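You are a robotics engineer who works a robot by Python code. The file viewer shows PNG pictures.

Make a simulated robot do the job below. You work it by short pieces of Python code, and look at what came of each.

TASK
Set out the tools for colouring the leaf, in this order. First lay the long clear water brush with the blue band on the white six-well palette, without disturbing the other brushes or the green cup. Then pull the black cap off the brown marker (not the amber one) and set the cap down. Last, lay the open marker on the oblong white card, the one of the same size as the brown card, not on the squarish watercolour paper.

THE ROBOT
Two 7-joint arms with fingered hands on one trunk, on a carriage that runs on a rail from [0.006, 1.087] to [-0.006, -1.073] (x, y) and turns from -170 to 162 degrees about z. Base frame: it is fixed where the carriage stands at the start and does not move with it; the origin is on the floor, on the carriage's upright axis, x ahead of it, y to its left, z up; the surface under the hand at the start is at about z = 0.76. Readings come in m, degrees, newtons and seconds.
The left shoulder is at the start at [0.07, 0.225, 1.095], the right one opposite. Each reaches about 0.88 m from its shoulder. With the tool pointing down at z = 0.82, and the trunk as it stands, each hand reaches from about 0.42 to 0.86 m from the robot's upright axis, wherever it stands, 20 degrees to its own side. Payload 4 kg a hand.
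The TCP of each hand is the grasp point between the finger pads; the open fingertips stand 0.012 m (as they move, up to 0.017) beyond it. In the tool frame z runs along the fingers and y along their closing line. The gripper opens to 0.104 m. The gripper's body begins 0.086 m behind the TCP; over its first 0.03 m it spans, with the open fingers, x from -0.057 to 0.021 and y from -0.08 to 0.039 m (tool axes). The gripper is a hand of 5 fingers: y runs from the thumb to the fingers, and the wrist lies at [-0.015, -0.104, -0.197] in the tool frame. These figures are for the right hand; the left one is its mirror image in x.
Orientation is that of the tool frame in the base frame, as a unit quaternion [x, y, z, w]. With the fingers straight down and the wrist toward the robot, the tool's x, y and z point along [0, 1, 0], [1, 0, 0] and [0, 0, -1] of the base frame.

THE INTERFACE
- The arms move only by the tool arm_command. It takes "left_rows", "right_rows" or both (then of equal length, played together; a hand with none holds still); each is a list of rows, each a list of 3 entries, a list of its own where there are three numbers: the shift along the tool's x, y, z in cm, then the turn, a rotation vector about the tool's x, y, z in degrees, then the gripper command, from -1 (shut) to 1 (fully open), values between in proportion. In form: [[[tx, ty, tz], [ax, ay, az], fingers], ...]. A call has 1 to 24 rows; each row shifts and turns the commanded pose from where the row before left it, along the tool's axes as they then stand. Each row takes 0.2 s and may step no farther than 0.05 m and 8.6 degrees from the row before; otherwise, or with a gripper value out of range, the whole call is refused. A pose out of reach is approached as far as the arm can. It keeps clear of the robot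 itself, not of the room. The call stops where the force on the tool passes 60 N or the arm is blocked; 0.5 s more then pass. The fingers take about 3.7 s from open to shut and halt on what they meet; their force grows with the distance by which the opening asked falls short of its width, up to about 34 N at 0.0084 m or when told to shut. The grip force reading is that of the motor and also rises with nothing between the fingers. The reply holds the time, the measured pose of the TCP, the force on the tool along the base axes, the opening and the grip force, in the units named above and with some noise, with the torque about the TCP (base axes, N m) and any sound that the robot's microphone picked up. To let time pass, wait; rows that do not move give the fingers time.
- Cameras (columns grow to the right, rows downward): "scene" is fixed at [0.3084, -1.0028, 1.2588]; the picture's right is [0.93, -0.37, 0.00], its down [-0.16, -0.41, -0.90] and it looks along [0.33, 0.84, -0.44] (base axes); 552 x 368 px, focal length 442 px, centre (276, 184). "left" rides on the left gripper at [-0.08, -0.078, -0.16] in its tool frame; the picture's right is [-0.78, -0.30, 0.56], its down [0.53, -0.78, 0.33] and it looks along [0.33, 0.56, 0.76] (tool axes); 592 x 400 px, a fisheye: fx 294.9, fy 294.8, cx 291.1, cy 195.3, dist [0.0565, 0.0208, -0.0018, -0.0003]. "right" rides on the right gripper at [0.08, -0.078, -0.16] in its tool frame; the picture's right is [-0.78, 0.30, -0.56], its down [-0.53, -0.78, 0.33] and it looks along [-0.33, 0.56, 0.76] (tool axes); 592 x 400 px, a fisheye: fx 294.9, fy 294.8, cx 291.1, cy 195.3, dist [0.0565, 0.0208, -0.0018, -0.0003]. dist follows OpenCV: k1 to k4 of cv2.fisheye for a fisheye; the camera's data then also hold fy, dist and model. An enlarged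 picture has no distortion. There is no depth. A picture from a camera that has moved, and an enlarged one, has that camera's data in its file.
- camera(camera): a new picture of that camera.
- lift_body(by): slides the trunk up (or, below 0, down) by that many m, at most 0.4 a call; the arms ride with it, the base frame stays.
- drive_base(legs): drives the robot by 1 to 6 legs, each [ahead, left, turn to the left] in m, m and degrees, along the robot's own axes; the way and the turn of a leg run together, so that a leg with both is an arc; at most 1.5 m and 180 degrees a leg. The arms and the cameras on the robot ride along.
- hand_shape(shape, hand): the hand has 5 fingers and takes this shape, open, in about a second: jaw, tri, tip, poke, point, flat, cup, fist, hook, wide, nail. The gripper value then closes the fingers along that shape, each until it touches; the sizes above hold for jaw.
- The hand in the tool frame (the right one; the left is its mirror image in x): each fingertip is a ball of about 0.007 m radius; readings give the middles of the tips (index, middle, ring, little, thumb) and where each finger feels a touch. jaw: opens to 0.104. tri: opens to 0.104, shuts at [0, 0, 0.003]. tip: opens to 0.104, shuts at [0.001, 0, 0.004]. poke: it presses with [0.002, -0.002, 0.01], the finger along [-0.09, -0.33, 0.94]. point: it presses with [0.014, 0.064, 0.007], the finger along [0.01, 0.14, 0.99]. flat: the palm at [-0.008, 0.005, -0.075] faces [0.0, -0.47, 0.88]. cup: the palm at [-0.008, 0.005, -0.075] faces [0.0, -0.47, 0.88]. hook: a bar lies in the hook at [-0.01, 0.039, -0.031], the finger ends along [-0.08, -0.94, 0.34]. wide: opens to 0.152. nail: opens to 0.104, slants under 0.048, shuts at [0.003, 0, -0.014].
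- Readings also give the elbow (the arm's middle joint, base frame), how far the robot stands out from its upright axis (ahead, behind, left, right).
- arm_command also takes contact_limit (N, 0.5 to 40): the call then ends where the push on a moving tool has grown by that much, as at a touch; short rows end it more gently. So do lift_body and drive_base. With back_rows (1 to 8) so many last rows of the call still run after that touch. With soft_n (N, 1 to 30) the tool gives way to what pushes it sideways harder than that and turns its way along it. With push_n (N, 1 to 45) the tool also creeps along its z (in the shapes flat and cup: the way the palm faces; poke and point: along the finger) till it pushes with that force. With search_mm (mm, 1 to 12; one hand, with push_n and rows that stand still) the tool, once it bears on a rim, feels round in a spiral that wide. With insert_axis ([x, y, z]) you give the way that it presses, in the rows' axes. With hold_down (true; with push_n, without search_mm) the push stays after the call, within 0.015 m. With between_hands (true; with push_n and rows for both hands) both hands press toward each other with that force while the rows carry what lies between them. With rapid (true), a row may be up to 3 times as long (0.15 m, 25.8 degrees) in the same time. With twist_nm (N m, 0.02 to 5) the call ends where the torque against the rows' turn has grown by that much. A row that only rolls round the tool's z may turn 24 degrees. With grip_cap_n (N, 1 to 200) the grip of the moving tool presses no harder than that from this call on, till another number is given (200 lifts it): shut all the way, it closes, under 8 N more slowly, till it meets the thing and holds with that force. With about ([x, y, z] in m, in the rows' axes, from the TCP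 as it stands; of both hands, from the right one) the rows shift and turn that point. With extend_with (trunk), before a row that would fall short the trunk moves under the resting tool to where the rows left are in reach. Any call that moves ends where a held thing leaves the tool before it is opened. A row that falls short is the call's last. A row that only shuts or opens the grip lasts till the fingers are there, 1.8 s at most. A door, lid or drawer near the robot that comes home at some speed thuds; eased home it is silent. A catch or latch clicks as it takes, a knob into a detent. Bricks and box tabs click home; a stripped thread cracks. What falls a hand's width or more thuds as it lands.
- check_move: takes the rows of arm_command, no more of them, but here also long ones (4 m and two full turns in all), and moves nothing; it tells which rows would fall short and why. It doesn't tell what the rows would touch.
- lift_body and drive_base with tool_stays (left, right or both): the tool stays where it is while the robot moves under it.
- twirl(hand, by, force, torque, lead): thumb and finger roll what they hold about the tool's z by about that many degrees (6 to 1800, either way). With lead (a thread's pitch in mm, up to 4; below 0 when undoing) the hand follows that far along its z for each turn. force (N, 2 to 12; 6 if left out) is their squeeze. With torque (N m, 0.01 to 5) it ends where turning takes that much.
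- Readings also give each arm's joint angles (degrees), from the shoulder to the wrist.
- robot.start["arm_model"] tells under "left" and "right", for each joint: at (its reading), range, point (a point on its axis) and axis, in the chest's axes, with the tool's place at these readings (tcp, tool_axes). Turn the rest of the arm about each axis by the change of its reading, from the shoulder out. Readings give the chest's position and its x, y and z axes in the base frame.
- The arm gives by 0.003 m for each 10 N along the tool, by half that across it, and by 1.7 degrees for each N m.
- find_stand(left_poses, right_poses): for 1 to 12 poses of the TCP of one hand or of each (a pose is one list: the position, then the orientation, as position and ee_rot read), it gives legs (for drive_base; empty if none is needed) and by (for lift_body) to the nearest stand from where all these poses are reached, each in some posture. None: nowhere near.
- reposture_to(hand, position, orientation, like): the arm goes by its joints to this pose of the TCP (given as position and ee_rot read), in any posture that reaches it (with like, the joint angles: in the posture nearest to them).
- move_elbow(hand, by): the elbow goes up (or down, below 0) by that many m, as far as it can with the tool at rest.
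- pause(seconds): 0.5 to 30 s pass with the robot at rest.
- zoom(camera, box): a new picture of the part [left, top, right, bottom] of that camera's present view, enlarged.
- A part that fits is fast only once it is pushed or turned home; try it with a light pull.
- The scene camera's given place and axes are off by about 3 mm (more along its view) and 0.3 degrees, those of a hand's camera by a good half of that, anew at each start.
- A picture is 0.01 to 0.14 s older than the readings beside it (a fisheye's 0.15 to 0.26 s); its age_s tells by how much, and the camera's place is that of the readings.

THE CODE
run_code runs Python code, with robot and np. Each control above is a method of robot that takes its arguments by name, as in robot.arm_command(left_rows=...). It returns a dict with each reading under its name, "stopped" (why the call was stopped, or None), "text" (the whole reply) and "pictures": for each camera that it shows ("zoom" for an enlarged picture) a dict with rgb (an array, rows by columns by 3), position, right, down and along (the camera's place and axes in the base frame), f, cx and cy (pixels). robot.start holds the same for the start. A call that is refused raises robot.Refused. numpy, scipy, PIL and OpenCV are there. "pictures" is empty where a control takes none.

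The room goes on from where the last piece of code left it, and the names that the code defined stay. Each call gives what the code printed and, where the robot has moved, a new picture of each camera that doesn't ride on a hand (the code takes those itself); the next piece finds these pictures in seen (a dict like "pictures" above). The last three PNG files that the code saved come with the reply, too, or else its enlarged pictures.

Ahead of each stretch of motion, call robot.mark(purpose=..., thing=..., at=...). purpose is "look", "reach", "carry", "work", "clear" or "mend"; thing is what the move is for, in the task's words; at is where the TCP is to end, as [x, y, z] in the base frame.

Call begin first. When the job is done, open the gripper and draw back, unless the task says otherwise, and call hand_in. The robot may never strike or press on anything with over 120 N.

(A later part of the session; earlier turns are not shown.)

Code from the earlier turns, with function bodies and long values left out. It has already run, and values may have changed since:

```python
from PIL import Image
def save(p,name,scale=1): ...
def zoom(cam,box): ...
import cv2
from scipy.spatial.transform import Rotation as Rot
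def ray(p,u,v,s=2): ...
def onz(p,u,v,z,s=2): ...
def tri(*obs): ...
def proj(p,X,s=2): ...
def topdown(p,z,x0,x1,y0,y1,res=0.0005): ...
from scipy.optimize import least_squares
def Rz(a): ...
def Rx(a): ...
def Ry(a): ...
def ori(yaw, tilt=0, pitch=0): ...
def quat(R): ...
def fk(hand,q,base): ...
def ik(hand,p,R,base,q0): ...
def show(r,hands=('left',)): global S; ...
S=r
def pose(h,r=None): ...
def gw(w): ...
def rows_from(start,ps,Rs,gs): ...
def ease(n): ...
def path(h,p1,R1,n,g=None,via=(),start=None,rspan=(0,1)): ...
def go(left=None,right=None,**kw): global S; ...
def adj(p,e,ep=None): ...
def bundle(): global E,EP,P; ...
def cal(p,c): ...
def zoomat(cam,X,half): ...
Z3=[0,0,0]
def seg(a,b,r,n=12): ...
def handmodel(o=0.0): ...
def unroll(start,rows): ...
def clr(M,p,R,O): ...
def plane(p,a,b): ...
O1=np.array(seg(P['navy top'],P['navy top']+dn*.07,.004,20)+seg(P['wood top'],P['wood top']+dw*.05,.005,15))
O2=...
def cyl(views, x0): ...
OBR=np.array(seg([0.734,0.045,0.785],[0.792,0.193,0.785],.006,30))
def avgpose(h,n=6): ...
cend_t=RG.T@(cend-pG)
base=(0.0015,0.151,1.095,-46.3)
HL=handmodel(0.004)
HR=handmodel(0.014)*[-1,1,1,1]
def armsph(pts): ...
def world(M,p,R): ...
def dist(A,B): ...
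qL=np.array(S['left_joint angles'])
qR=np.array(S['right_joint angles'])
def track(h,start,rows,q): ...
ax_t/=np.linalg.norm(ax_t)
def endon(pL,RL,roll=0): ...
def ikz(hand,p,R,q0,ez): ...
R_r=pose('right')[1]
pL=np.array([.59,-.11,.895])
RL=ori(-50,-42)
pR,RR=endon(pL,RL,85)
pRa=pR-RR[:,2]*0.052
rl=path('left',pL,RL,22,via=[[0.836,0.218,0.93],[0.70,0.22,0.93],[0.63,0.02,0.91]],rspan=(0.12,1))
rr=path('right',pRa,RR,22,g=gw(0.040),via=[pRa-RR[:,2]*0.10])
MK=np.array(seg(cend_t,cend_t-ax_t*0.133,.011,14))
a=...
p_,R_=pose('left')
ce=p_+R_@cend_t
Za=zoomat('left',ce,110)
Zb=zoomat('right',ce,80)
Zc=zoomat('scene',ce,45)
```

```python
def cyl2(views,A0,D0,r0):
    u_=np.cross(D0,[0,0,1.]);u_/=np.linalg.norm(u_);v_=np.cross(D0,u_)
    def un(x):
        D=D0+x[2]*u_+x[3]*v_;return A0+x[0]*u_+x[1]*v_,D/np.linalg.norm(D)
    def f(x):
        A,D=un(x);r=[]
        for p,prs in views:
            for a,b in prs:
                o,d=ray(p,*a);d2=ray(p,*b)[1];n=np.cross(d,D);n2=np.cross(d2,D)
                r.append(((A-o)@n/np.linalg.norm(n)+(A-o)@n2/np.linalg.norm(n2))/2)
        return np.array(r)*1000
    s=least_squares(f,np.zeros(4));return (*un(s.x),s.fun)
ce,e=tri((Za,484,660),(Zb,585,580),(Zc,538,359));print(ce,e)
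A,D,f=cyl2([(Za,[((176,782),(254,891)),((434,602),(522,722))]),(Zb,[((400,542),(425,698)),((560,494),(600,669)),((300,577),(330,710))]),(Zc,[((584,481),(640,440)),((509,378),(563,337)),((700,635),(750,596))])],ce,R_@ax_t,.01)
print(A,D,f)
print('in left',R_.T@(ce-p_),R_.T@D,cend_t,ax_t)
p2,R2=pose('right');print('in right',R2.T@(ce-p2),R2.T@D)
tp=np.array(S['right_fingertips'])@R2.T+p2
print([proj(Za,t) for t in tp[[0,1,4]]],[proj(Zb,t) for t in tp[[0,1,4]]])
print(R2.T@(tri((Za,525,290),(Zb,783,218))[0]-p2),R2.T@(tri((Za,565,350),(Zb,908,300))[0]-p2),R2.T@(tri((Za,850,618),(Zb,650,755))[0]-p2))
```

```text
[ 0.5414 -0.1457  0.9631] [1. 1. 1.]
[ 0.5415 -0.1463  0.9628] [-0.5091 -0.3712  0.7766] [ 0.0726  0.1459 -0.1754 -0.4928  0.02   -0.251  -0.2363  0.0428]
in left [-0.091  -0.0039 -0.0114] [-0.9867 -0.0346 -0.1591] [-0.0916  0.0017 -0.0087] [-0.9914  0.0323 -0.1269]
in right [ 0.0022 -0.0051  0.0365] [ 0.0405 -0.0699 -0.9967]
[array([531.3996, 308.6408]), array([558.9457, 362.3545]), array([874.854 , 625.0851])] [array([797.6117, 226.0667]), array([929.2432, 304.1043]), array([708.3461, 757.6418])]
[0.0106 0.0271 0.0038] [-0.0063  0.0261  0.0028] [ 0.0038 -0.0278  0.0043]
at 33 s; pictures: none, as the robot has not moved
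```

```python
def align(R,z):
    a=np.cross(R[:,2],z);return Rot.from_rotvec(a/np.linalg.norm(a)*np.arcsin(np.linalg.norm(a))).as_matrix()@R
RR=align(R2,-D);pR=ce-R2[:,0]*0.0012-D*0.020-RR@[0,0.0005,0.0035]
robot.mark(purpose='reach',thing='black cap of the brown marker',at=pR.tolist())
go(left=[[Z3,Z3,-1]]*7,right=path('right',pR,RR,7,g=gw(0.034),via=[pR+D*0.03]),grip_cap_n=30)
Za=zoomat('left',ce-D*0.02,110);save(Za,'a.png',2)
Zb=zoomat('right',ce-D*0.02,80);save(Zb,'b.png',2)
Zc=zoomat('scene',ce,45);save(Zc,'c.png',2)
```

```text
time: 35.2
left_position: [0.5904, -0.1106, 0.8936]
left_ee_rot: [0.879, 0.316, -0.335, 0.124]
left_contact_force: [-1.0, -0.6, 0.2]
left_moment: [-0.03, -0.04, -0.01]
left_gripper_width: 0.0124
left_gripper_force: 30.5
left_shape: tri
left_fingertips: [[-0.0083, 0.0135, 0.0041], [0.0127, 0.0096, 0.002], [0.0253, -0.0033, -0.0651], [0.0375, -0.0053, -0.0704], [-0.0029, -0.0164, 0.003]]
left_touch: [[-0.0084, 0.0087, 0.0041], [0.0111, 0.0065, 0.0026], -, -, [-0.0032, -0.011, 0.0032]]
left_joint angles: [31.9, 44.9, -13.3, 97.0, 77.0, -68.5, 27.9]
left_elbow: [0.4855, 0.3133, 0.8961]
right_position: [0.5488, -0.1415, 0.9505]
right_ee_rot: [0.867, 0.37, 0.326, -0.077]
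right_contact_force: [-0.5, -0.2, 0.8]
right_moment: [0.01, -0.02, 0.02]
right_gripper_width: 0.0339
right_gripper_force: 0.0
right_shape: tri
right_fingertips: [[0.0085, 0.0231, 0.0046], [-0.0094, 0.0242, 0.004], [-0.0253, -0.0069, -0.0553], [-0.0365, -0.0081, -0.0611], [-0.0003, -0.0248, 0.0033]]
right_touch: [[0.0063, 0.0192, 0.0033], -, -, -, -]
right_joint angles: [72.7, 6.1, -71.8, 91.1, -146.2, 63.9, -85.5]
right_elbow: [0.0991, -0.3026, 1.0011]
left joints allow a turn about the tool's z of: [110.0, -160.0]
right joints allow a turn about the tool's z of: [90.0, -50.0]
chest position: [0.0014, 0.15, 1.0972]
at 35 s; pictures: scene, a.png, b.png, c.png
```

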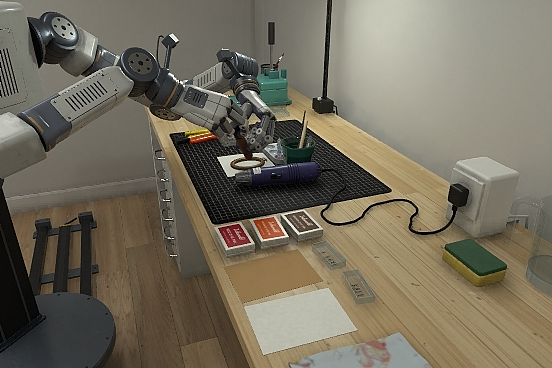

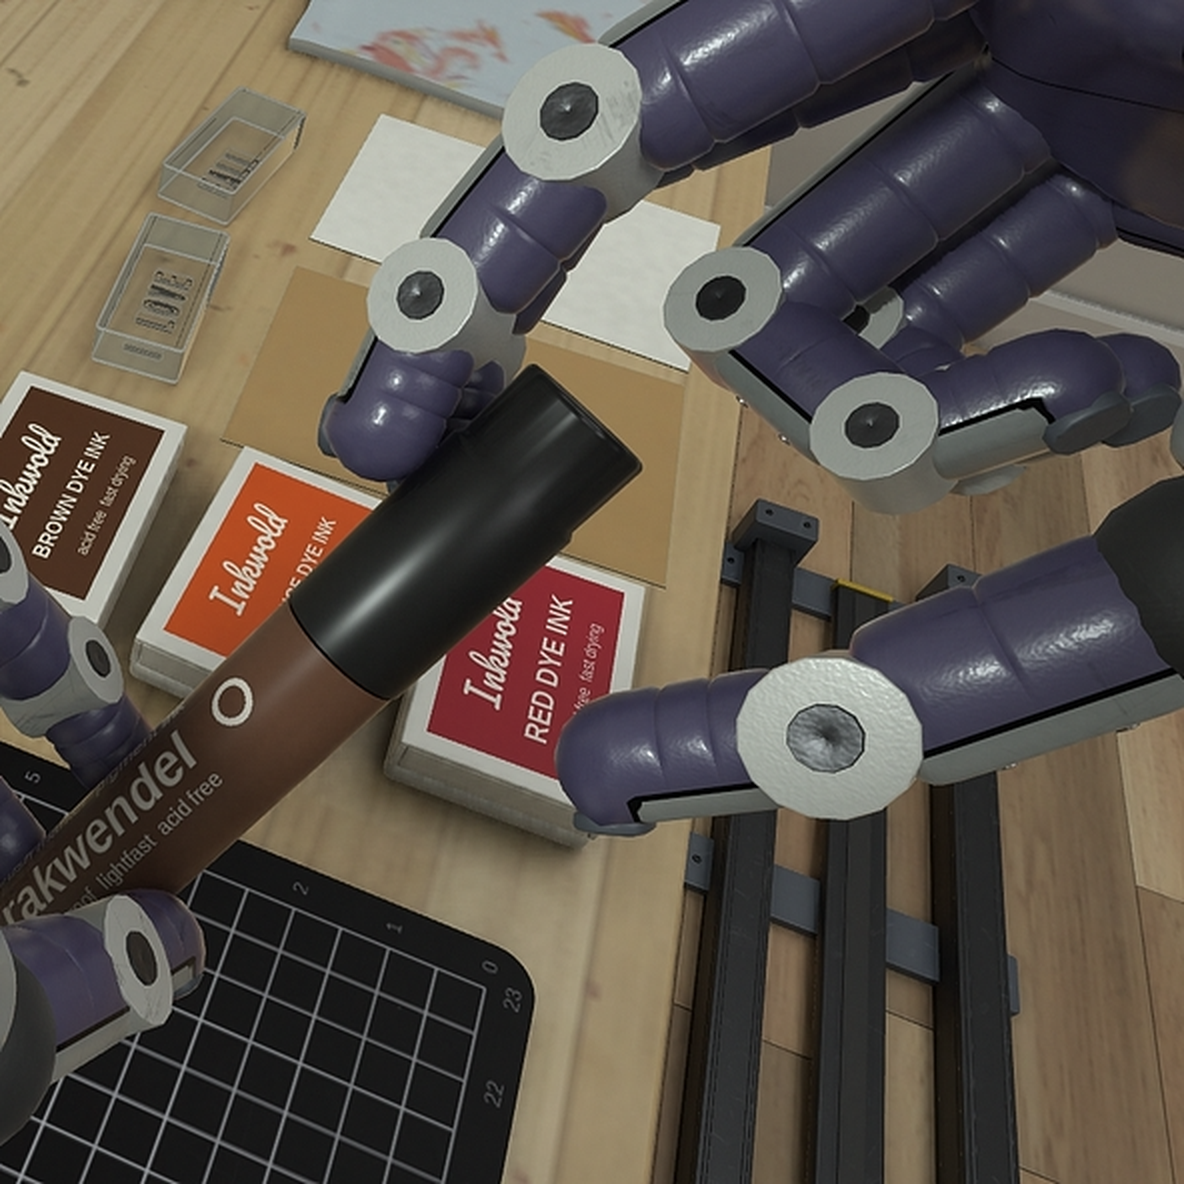

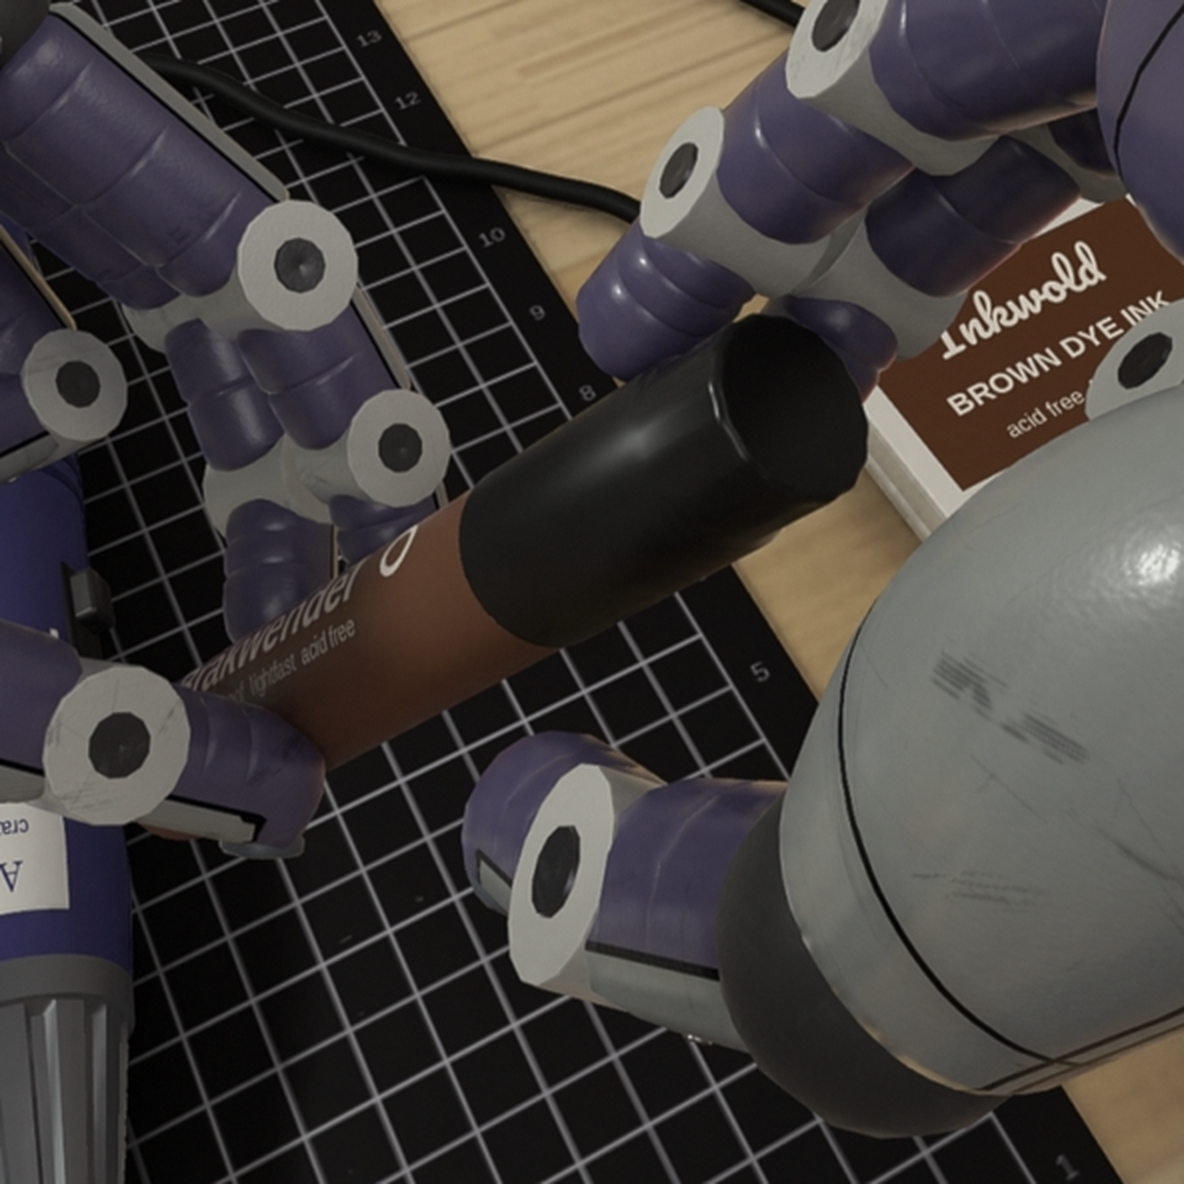

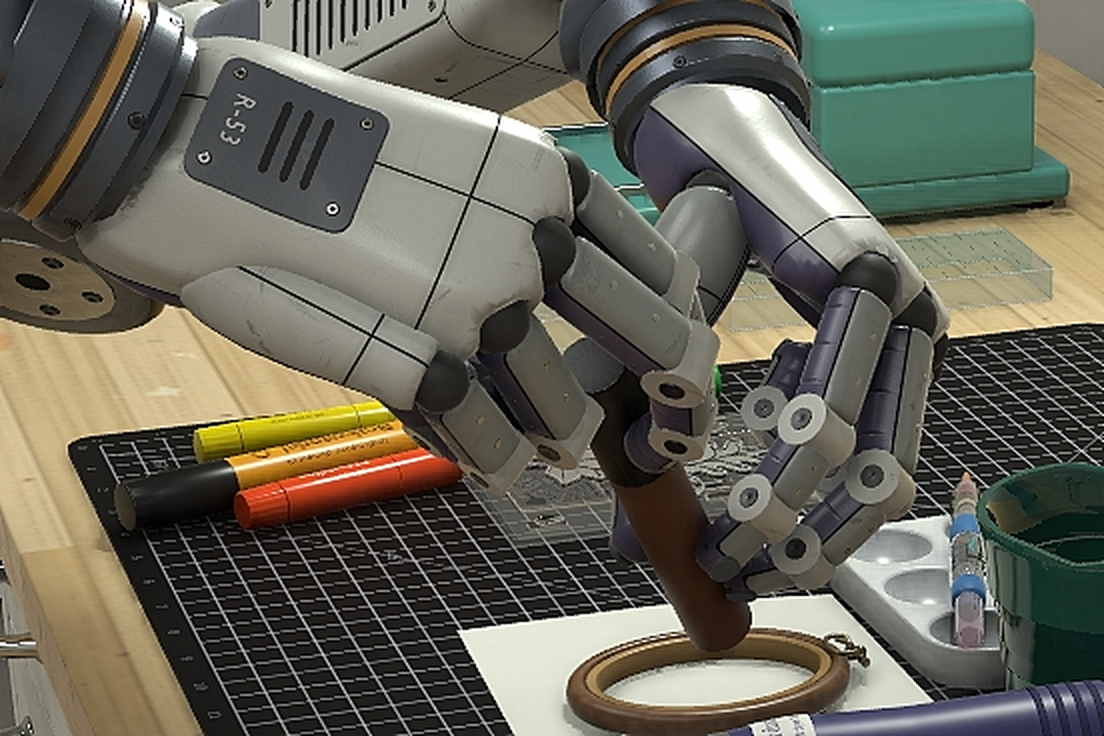

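```python
robot.mark(purpose='work',thing='black cap of the brown marker',at=pR.tolist())
go(left=[[Z3,Z3,-1]]*3,right=[[Z3,Z3,-1]]*3,grip_cap_n=22)
Za=zoomat('left',ce-D*0.03,110);save(Za,'a.png',2)
Zb=zoomat('right',ce-D*0.02,80);save(Zb,'b.png',2)
Zc=zoomat('scene',ce,45);save(Zc,'c.png',2)
```

```text
time: 37.7
left_position: [0.5909, -0.1107, 0.8941]
left_ee_rot: [0.878, 0.318, -0.337, 0.124]
left_contact_force: [1.1, -0.7, -0.7]
left_mean force: [0.53, -0.49, 0.0]
left_moment: [-0.03, 0.08, 0.03]
left_gripper_width: 0.013
left_gripper_force: 22.1
left_shape: tri
left_fingertips: [[-0.0084, 0.0132, 0.004], [0.0094, 0.0132, 0.0042], [0.0253, -0.0033, -0.0651], [0.0375, -0.0053, -0.0704], [-0.0002, -0.0156, 0.0018]]
left_touch: [[-0.008, 0.009, 0.0032], [0.0093, 0.0088, 0.0058], -, -, [-0.0001, -0.0104, 0.0027]]
left_joint angles: [32.0, 44.9, -13.3, 96.9, 77.0, -68.6, 28.1]
left_elbow: [0.4833, 0.3106, 0.8991]
right_position: [0.5485, -0.1415, 0.9504]
right_ee_rot: [0.866, 0.371, 0.325, -0.078]
right_contact_force: [-0.8, -0.2, 0.9]
right_mean force: [-0.39, 0.17, -0.06]
right_moment: [-0.01, 0.02, 0.02]
right_gripper_width: 0.0079
right_gripper_force: 13.1
right_shape: tri
right_fingertips: [[0.0082, 0.0207, 0.0032], [-0.0087, 0.0008, 0.0018], [-0.0254, -0.0063, -0.065], [-0.0372, -0.0061, -0.0708], [0.0008, -0.004, 0.001]]
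right_touch: [[0.0099, 0.016, 0.0031], -, -, -, [0.0013, -0.0003, 0.0012]]
right_joint angles: [72.6, 6.1, -71.8, 91.1, -146.1, 63.9, -85.5]
right_elbow: [0.0991, -0.3026, 1.0011]
left joints allow a turn about the tool's z of: [110.0, -160.0]
right joints allow a turn about the tool's z of: [90.0, -50.0]
chest position: [0.0015, 0.1501, 1.0972]
at 38 s; pictures: scene, a.png, b.png, c.png
```

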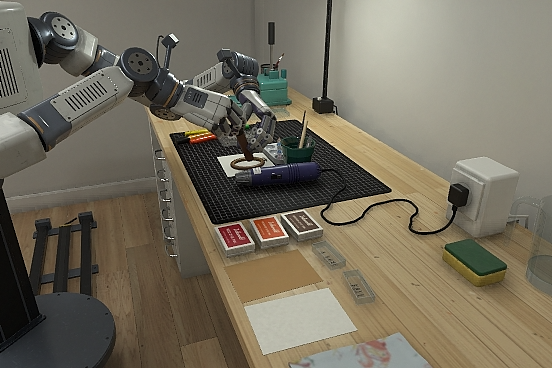

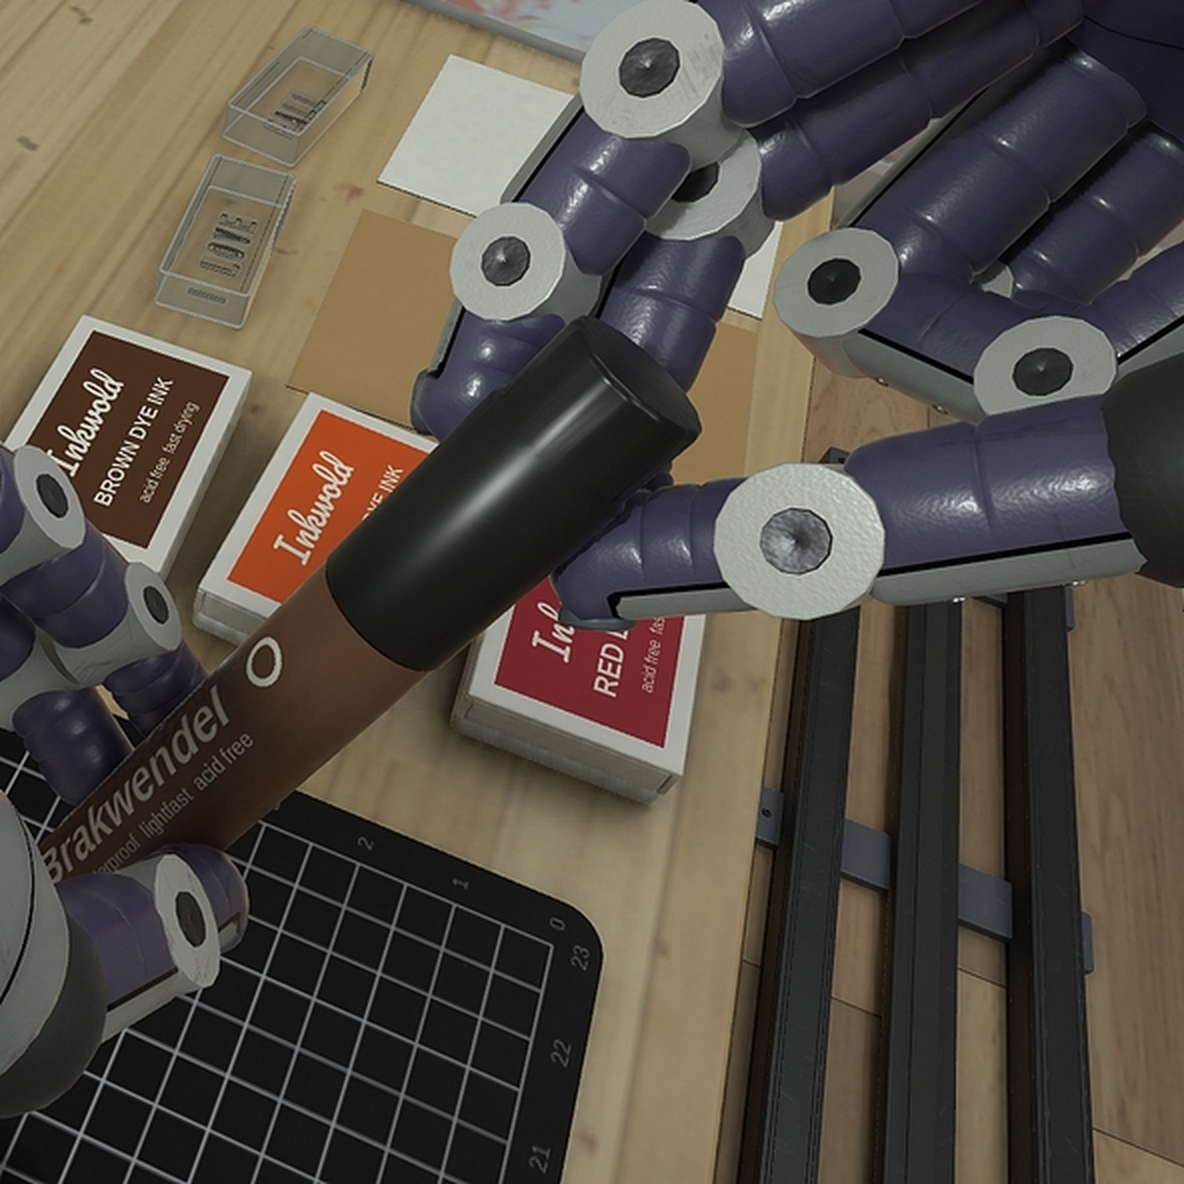

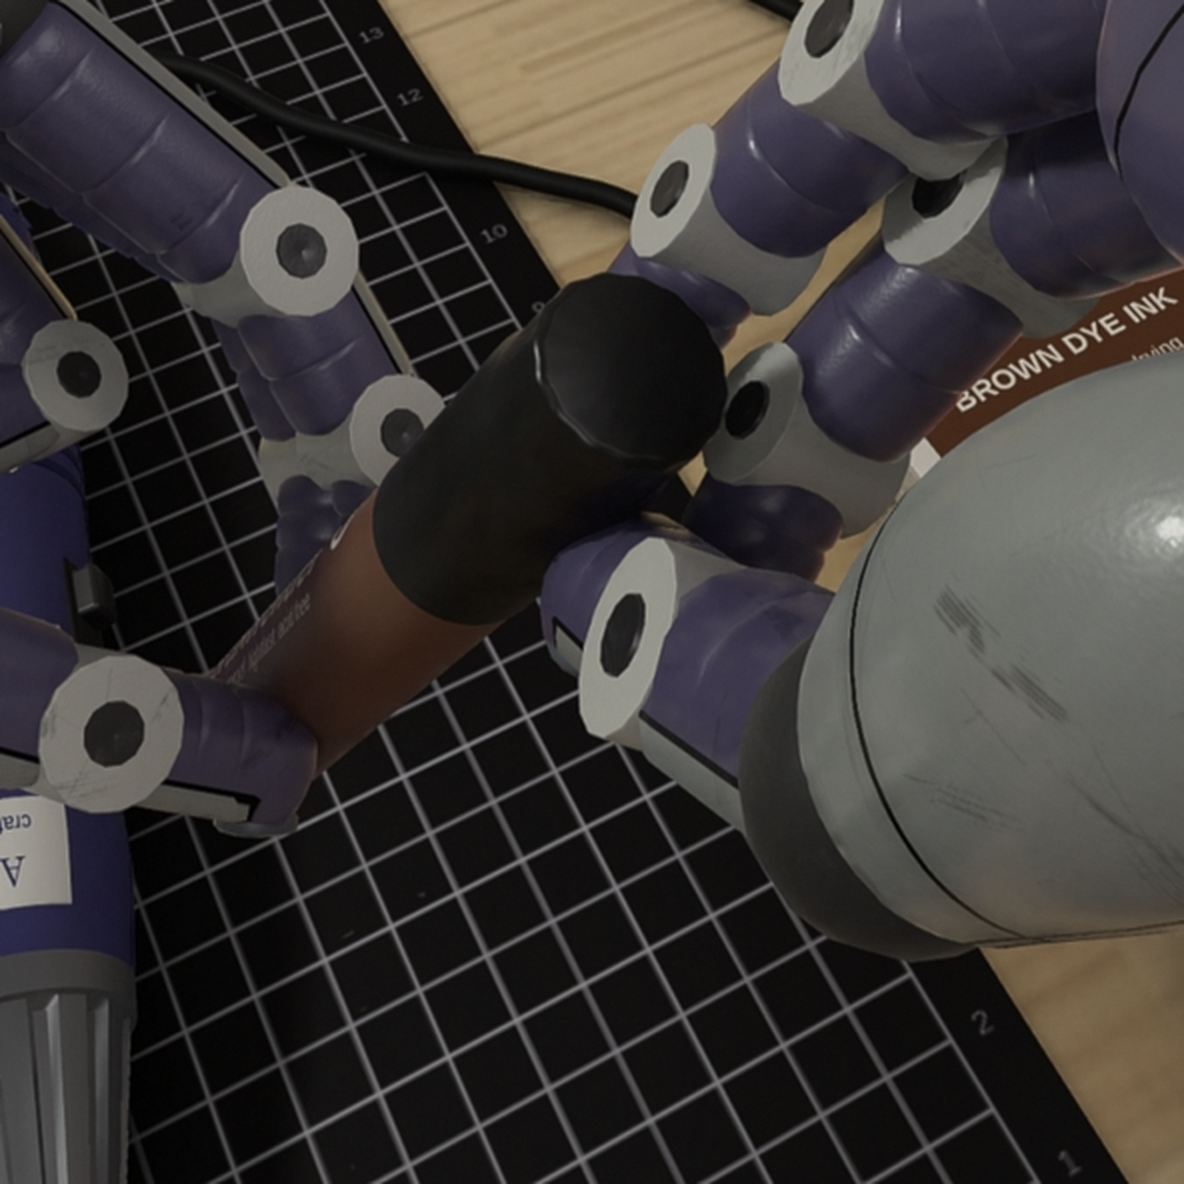

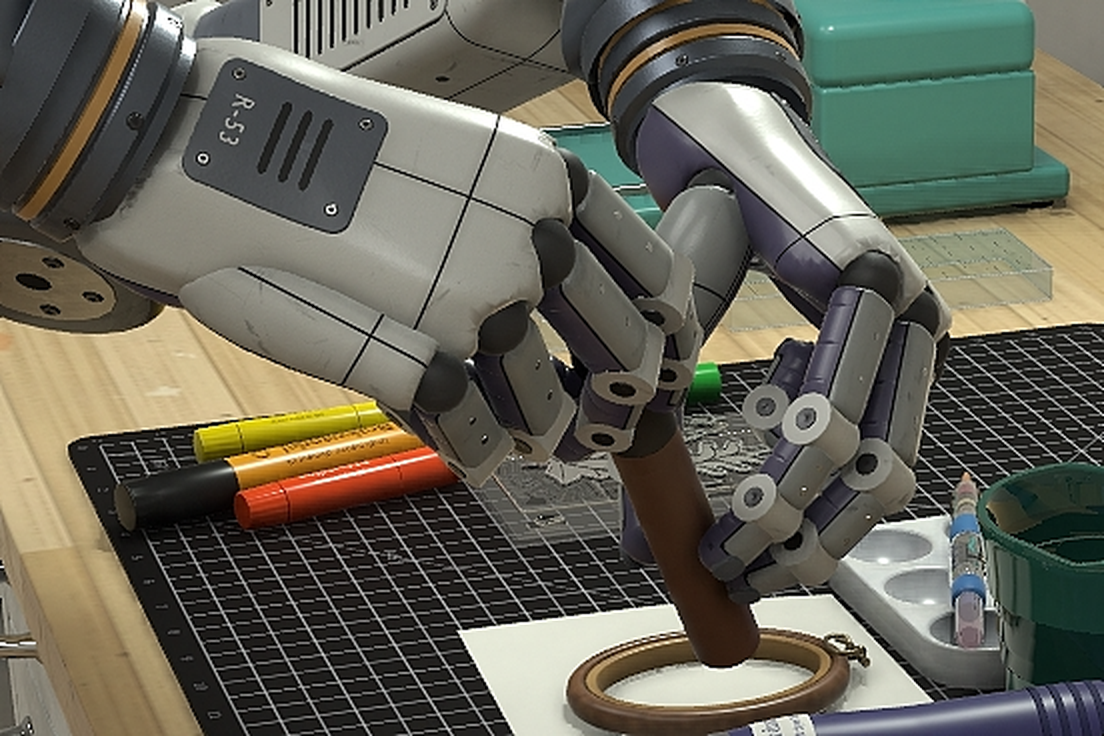

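```python
robot.mark(purpose='mend',thing='black cap of the brown marker',at=(pR+RR[:,0]*0.016).tolist())
go(right=[[Z3,Z3,gw(0.040)]])
print(S['left_touch'],S['left_gripper_force'],S['left_fingertips'])
Za=zoomat('left',ce-D*0.03,110);save(Za,'a.png',2)
Zb=zoomat('right',ce-D*0.02,80);save(Zb,'b.png',2)
Zc=zoomat('scene',ce,45);save(Zc,'c.png',2)
```

```text
time: 39.2
right_position: [0.5485, -0.1416, 0.9505]
right_ee_rot: [0.867, 0.37, 0.325, -0.078]
right_contact_force: [0.0, 0.0, -0.3]
right_mean force: [-0.41, 0.16, -0.07]
right_moment: [-0.01, 0.0, 0.02]
right_gripper_width: 0.0403
right_gripper_force: 0.1
right_shape: tri
right_fingertips: [[0.008, 0.0271, 0.0045], [-0.0094, 0.0277, 0.0043], [-0.0243, -0.0078, -0.0559], [-0.036, -0.0091, -0.0626], [-0.0001, -0.0273, 0.0022]]
right_joint angles: [72.7, 6.1, -71.8, 91.1, -146.2, 63.9, -85.5]
right_elbow: [0.0991, -0.3026, 1.0011]
right joints allow a turn about the tool's z of: [90.0, -50.0]
chest position: [0.0015, 0.1501, 1.0972]
[[-0.008, 0.0087, 0.0032], [0.0095, 0.0087, 0.0044], None, None, [0.0001, -0.0098, 0.0031]] 22.0 [[-0.0084, 0.0132, 0.004], [0.0094, 0.0132, 0.0042], [0.0253, -0.0033, -0.0651], [0.0375, -0.0053, -0.0704], [-0.0002, -0.0156, 0.0018]]
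at 39 s; pictures: scene, a.png, b.png, c.png
```

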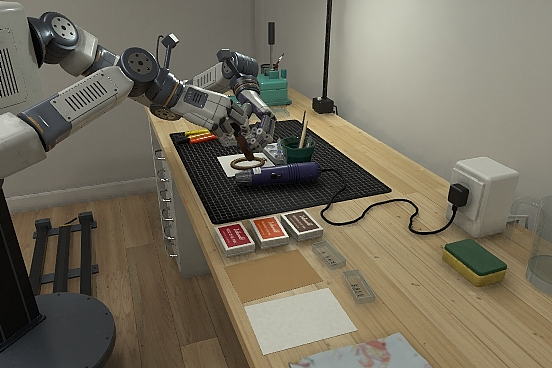

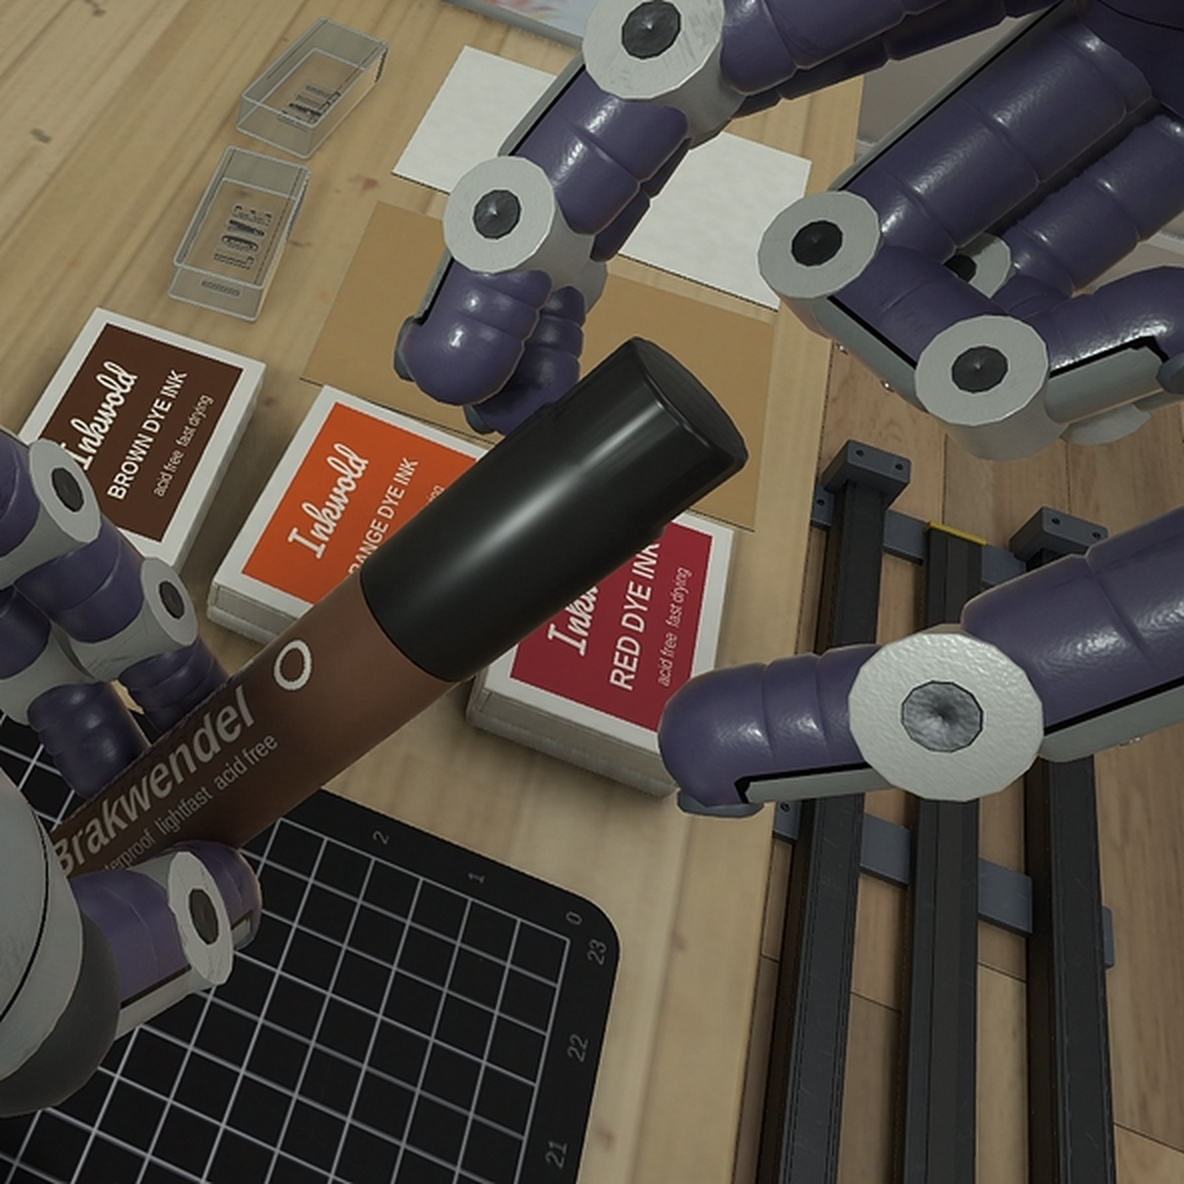

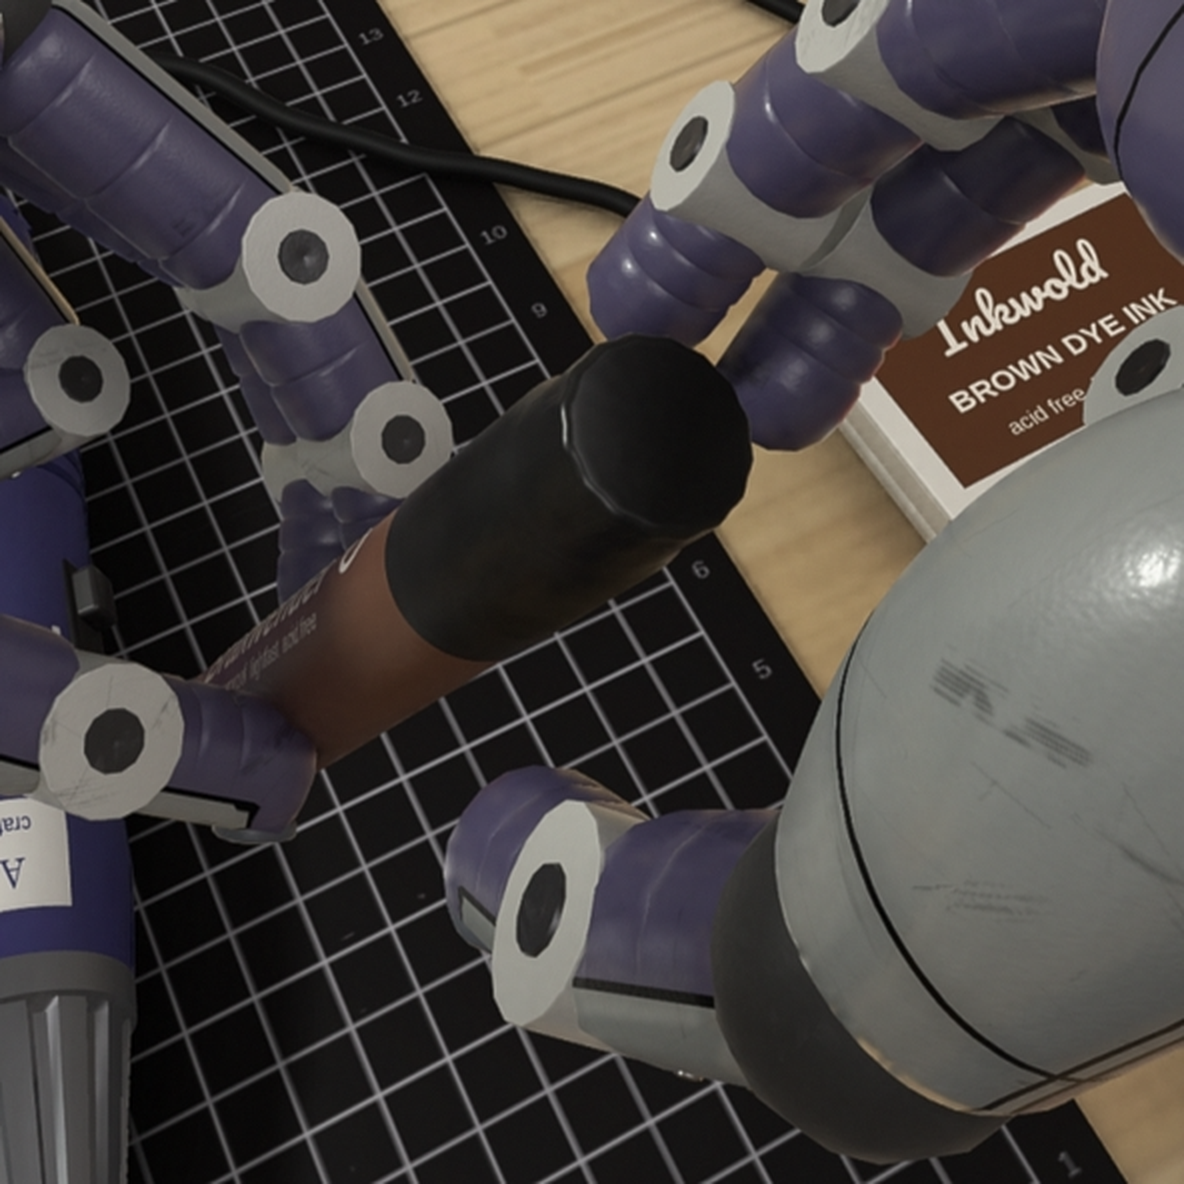

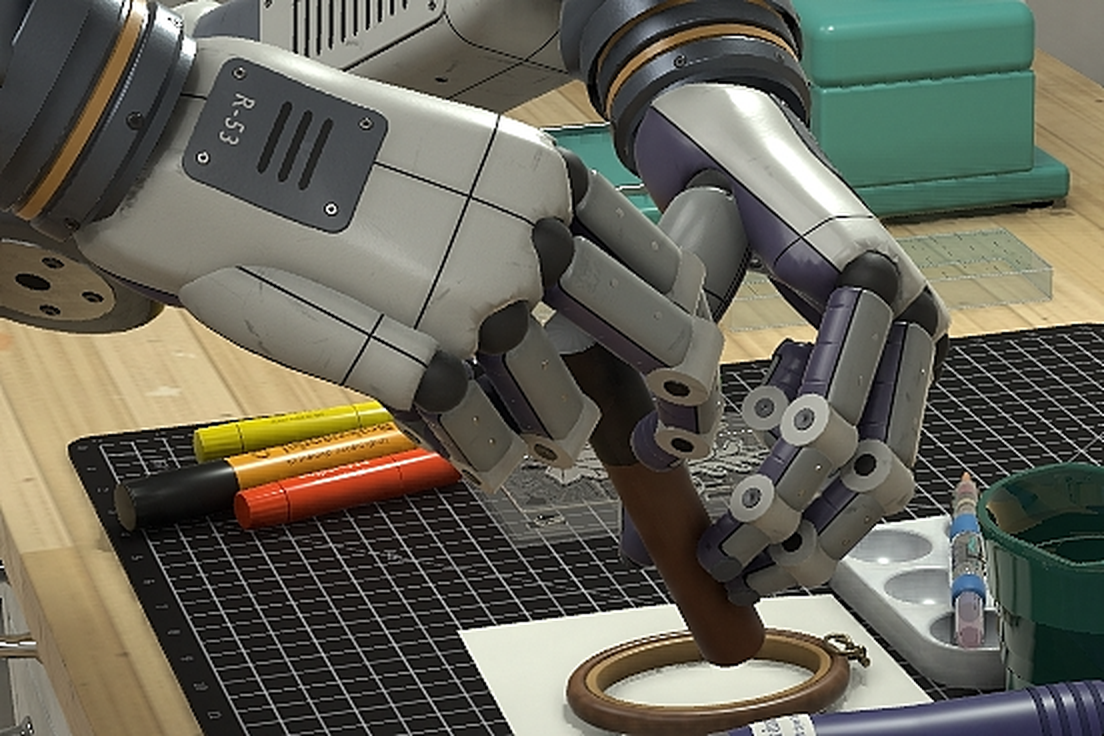

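```python
p_,R_=pose('left');p2,R2=pose('right')
ce,e=tri((Za,692,398),(Zb,657,430),(Zc,574,326));print(ce,e)
A,D,f=cyl2([(Za,[((361,571),(463,681)),((633,338),(746,468))]),(Zb,[((392,512),(492,659)),((605,343),(712,529))]),(Zc,[((607,466),(668,437)),((699,649),(762,622))])],ce,D,.01)
print(A,D,f)
print('in left',R_.T@(ce-p_),R_.T@D)
print('in right',R2.T@(ce-p2),R2.T@(A-p2),R2.T@D,'grip pt',R2.T@(A-D*0.021-p2))
print(R2.T@(tri((Za,463,350),(Zb,650,292))[0]-p2),R2.T@(tri((Za,520,395),(Zb,783,388),(Zc,658,445))[0]-p2))
im=np.array(Image.fromarray(Zb['rgb']).resize((1184,1184)));im2=np.array(Image.fromarray(Za['rgb']).resize((1184,1184)))
for I,Z in((im,Zb),(im2,Za)):
    for t in np.array(S['right_fingertips'])[[0,1,4]]@R2.T+p2:
        d=t-Z['position'];u_=np.cross(d,[0,0,1.]);u_/=np.linalg.norm(u_);v_=np.cross(d,u_);v_/=np.linalg.norm(v_)
        cv2.polylines(I,[np.array([proj(Z,t+.007*(u_*np.cos(a)+v_*np.sin(a))) for a in np.linspace(0,6.28,30)]).astype('i4')],True,(0,255,0),1)
    u_=np.cross(D,[0,0,1.]);u_/=np.linalg.norm(u_);v_=np.cross(D,u_)
    for s_ in(0,.021,.044):
        cv2.polylines(I,[np.array([proj(Z,A-D*s_+.0098*(u_*np.cos(a)+v_*np.sin(a))) for a in np.linspace(0,6.28,30)]).astype('i4')],True,(255,255,0),1)
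Image.fromarray(im).save('a.png');Image.fromarray(im2).save('b.png')
```

```text
[ 0.5485 -0.142   0.9712] [0.4 0.8 0.4]
[ 0.5483 -0.144   0.9702] [-0.4209 -0.3319  0.8442] [-0.0405 -0.1287 -0.0304 -0.1525 -0.4831  0.1496]
in left [-0.0907 -0.0025 -0.0224] [-0.963  -0.0105 -0.2692]
in right [ 0.0126  0.0025 -0.0163] [ 0.0107  0.0036 -0.0163] [ 0.1115  0.0346 -0.9932] grip pt [0.0083 0.0029 0.0046]
[0.0094 0.0265 0.0031] [-0.009   0.0257  0.0038]
at 39 s; pictures: a.png, b.png
```

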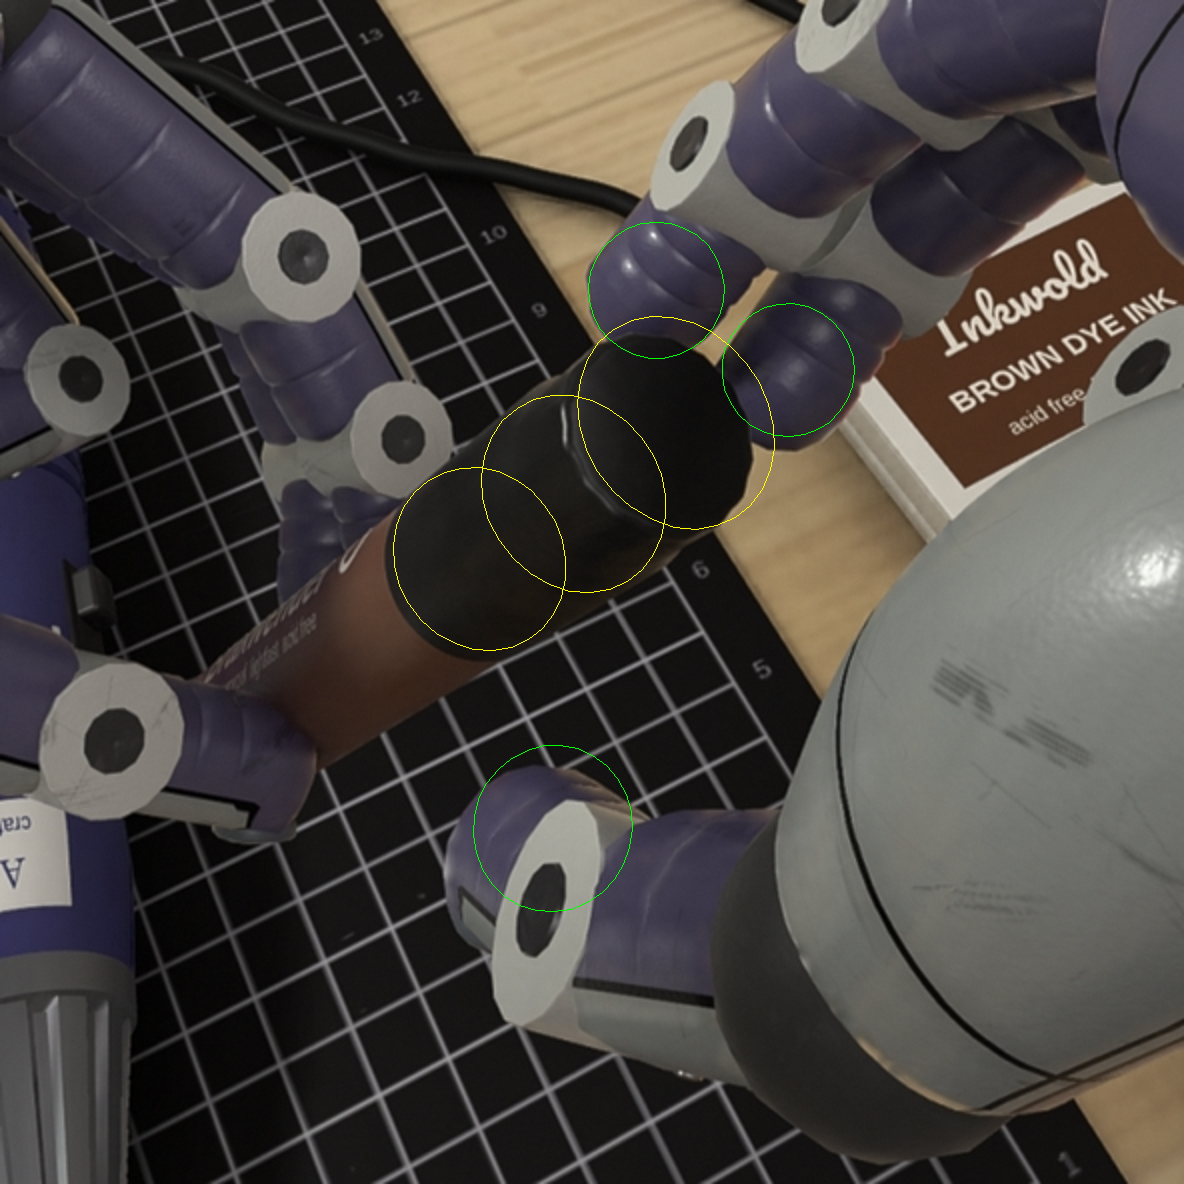

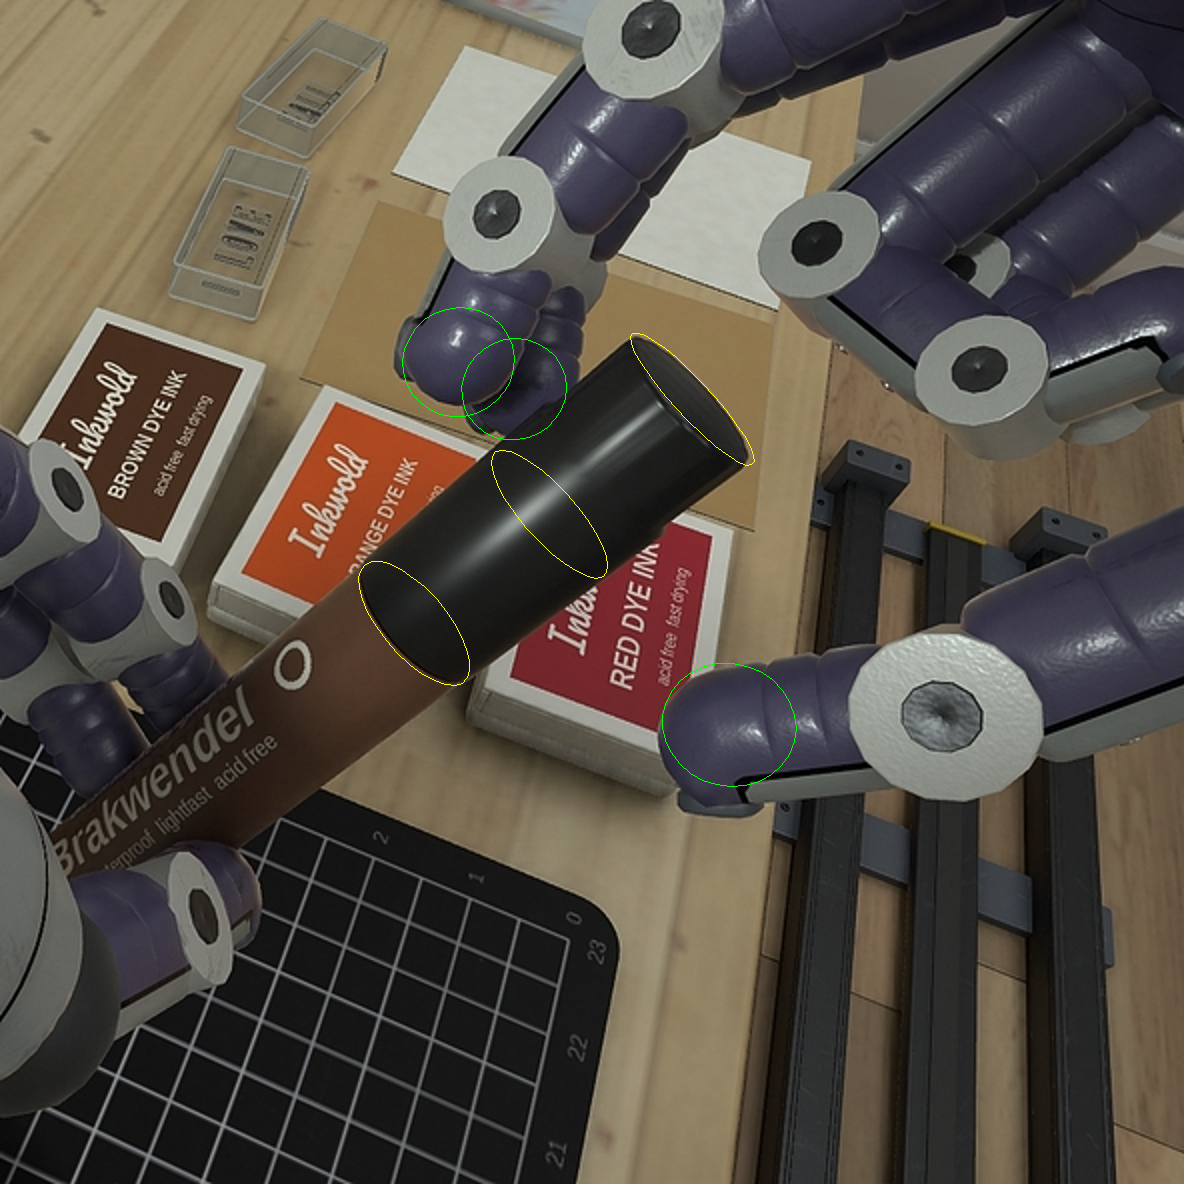

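```python
D=R2@np.array([0.14,0.025,-0.99]);D/=np.linalg.norm(D)
gp=p2+R2@np.array([0.0092,0.0022,0.0046])
RR=align(R2,-D);pR=gp-RR@[0,0.0005,0.0035]
robot.mark(purpose='mend',thing='black cap of the brown marker',at=pR.tolist())
rr=path('right',pR,RR,4,g=gw(0.027));rr[0][2]=rr[1][2]=gw(0.036)
go(right=rr)
Za=zoomat('left',gp-D*0.01,110);save(Za,'a.png',2)
Zb=zoomat('right',gp,80);save(Zb,'b.png',2)
```

```text
time: 40.5
right_position: [0.555, -0.1368, 0.9562]
right_ee_rot: [0.886, 0.38, 0.258, -0.06]
right_contact_force: [-0.8, -0.3, 0.2]
right_moment: [-0.02, -0.03, 0.02]
right_gripper_width: 0.0246
right_gripper_force: 0.2
right_shape: tri
right_fingertips: [[0.009, 0.0202, 0.0039], [-0.0094, 0.0175, 0.003], [-0.0255, -0.0072, -0.0565], [-0.0365, -0.0084, -0.0632], [0.0002, -0.0202, 0.0022]]
right_joint angles: [77.9, 1.6, -73.4, 85.7, -141.4, 70.2, -90.0]
right_elbow: [0.1244, -0.2909, 1.0326]
right joints allow a turn about the tool's z of: [70.0, -50.0]
chest position: [0.0014, 0.15, 1.0972]
at 41 s; pictures: scene, a.png, b.png
```

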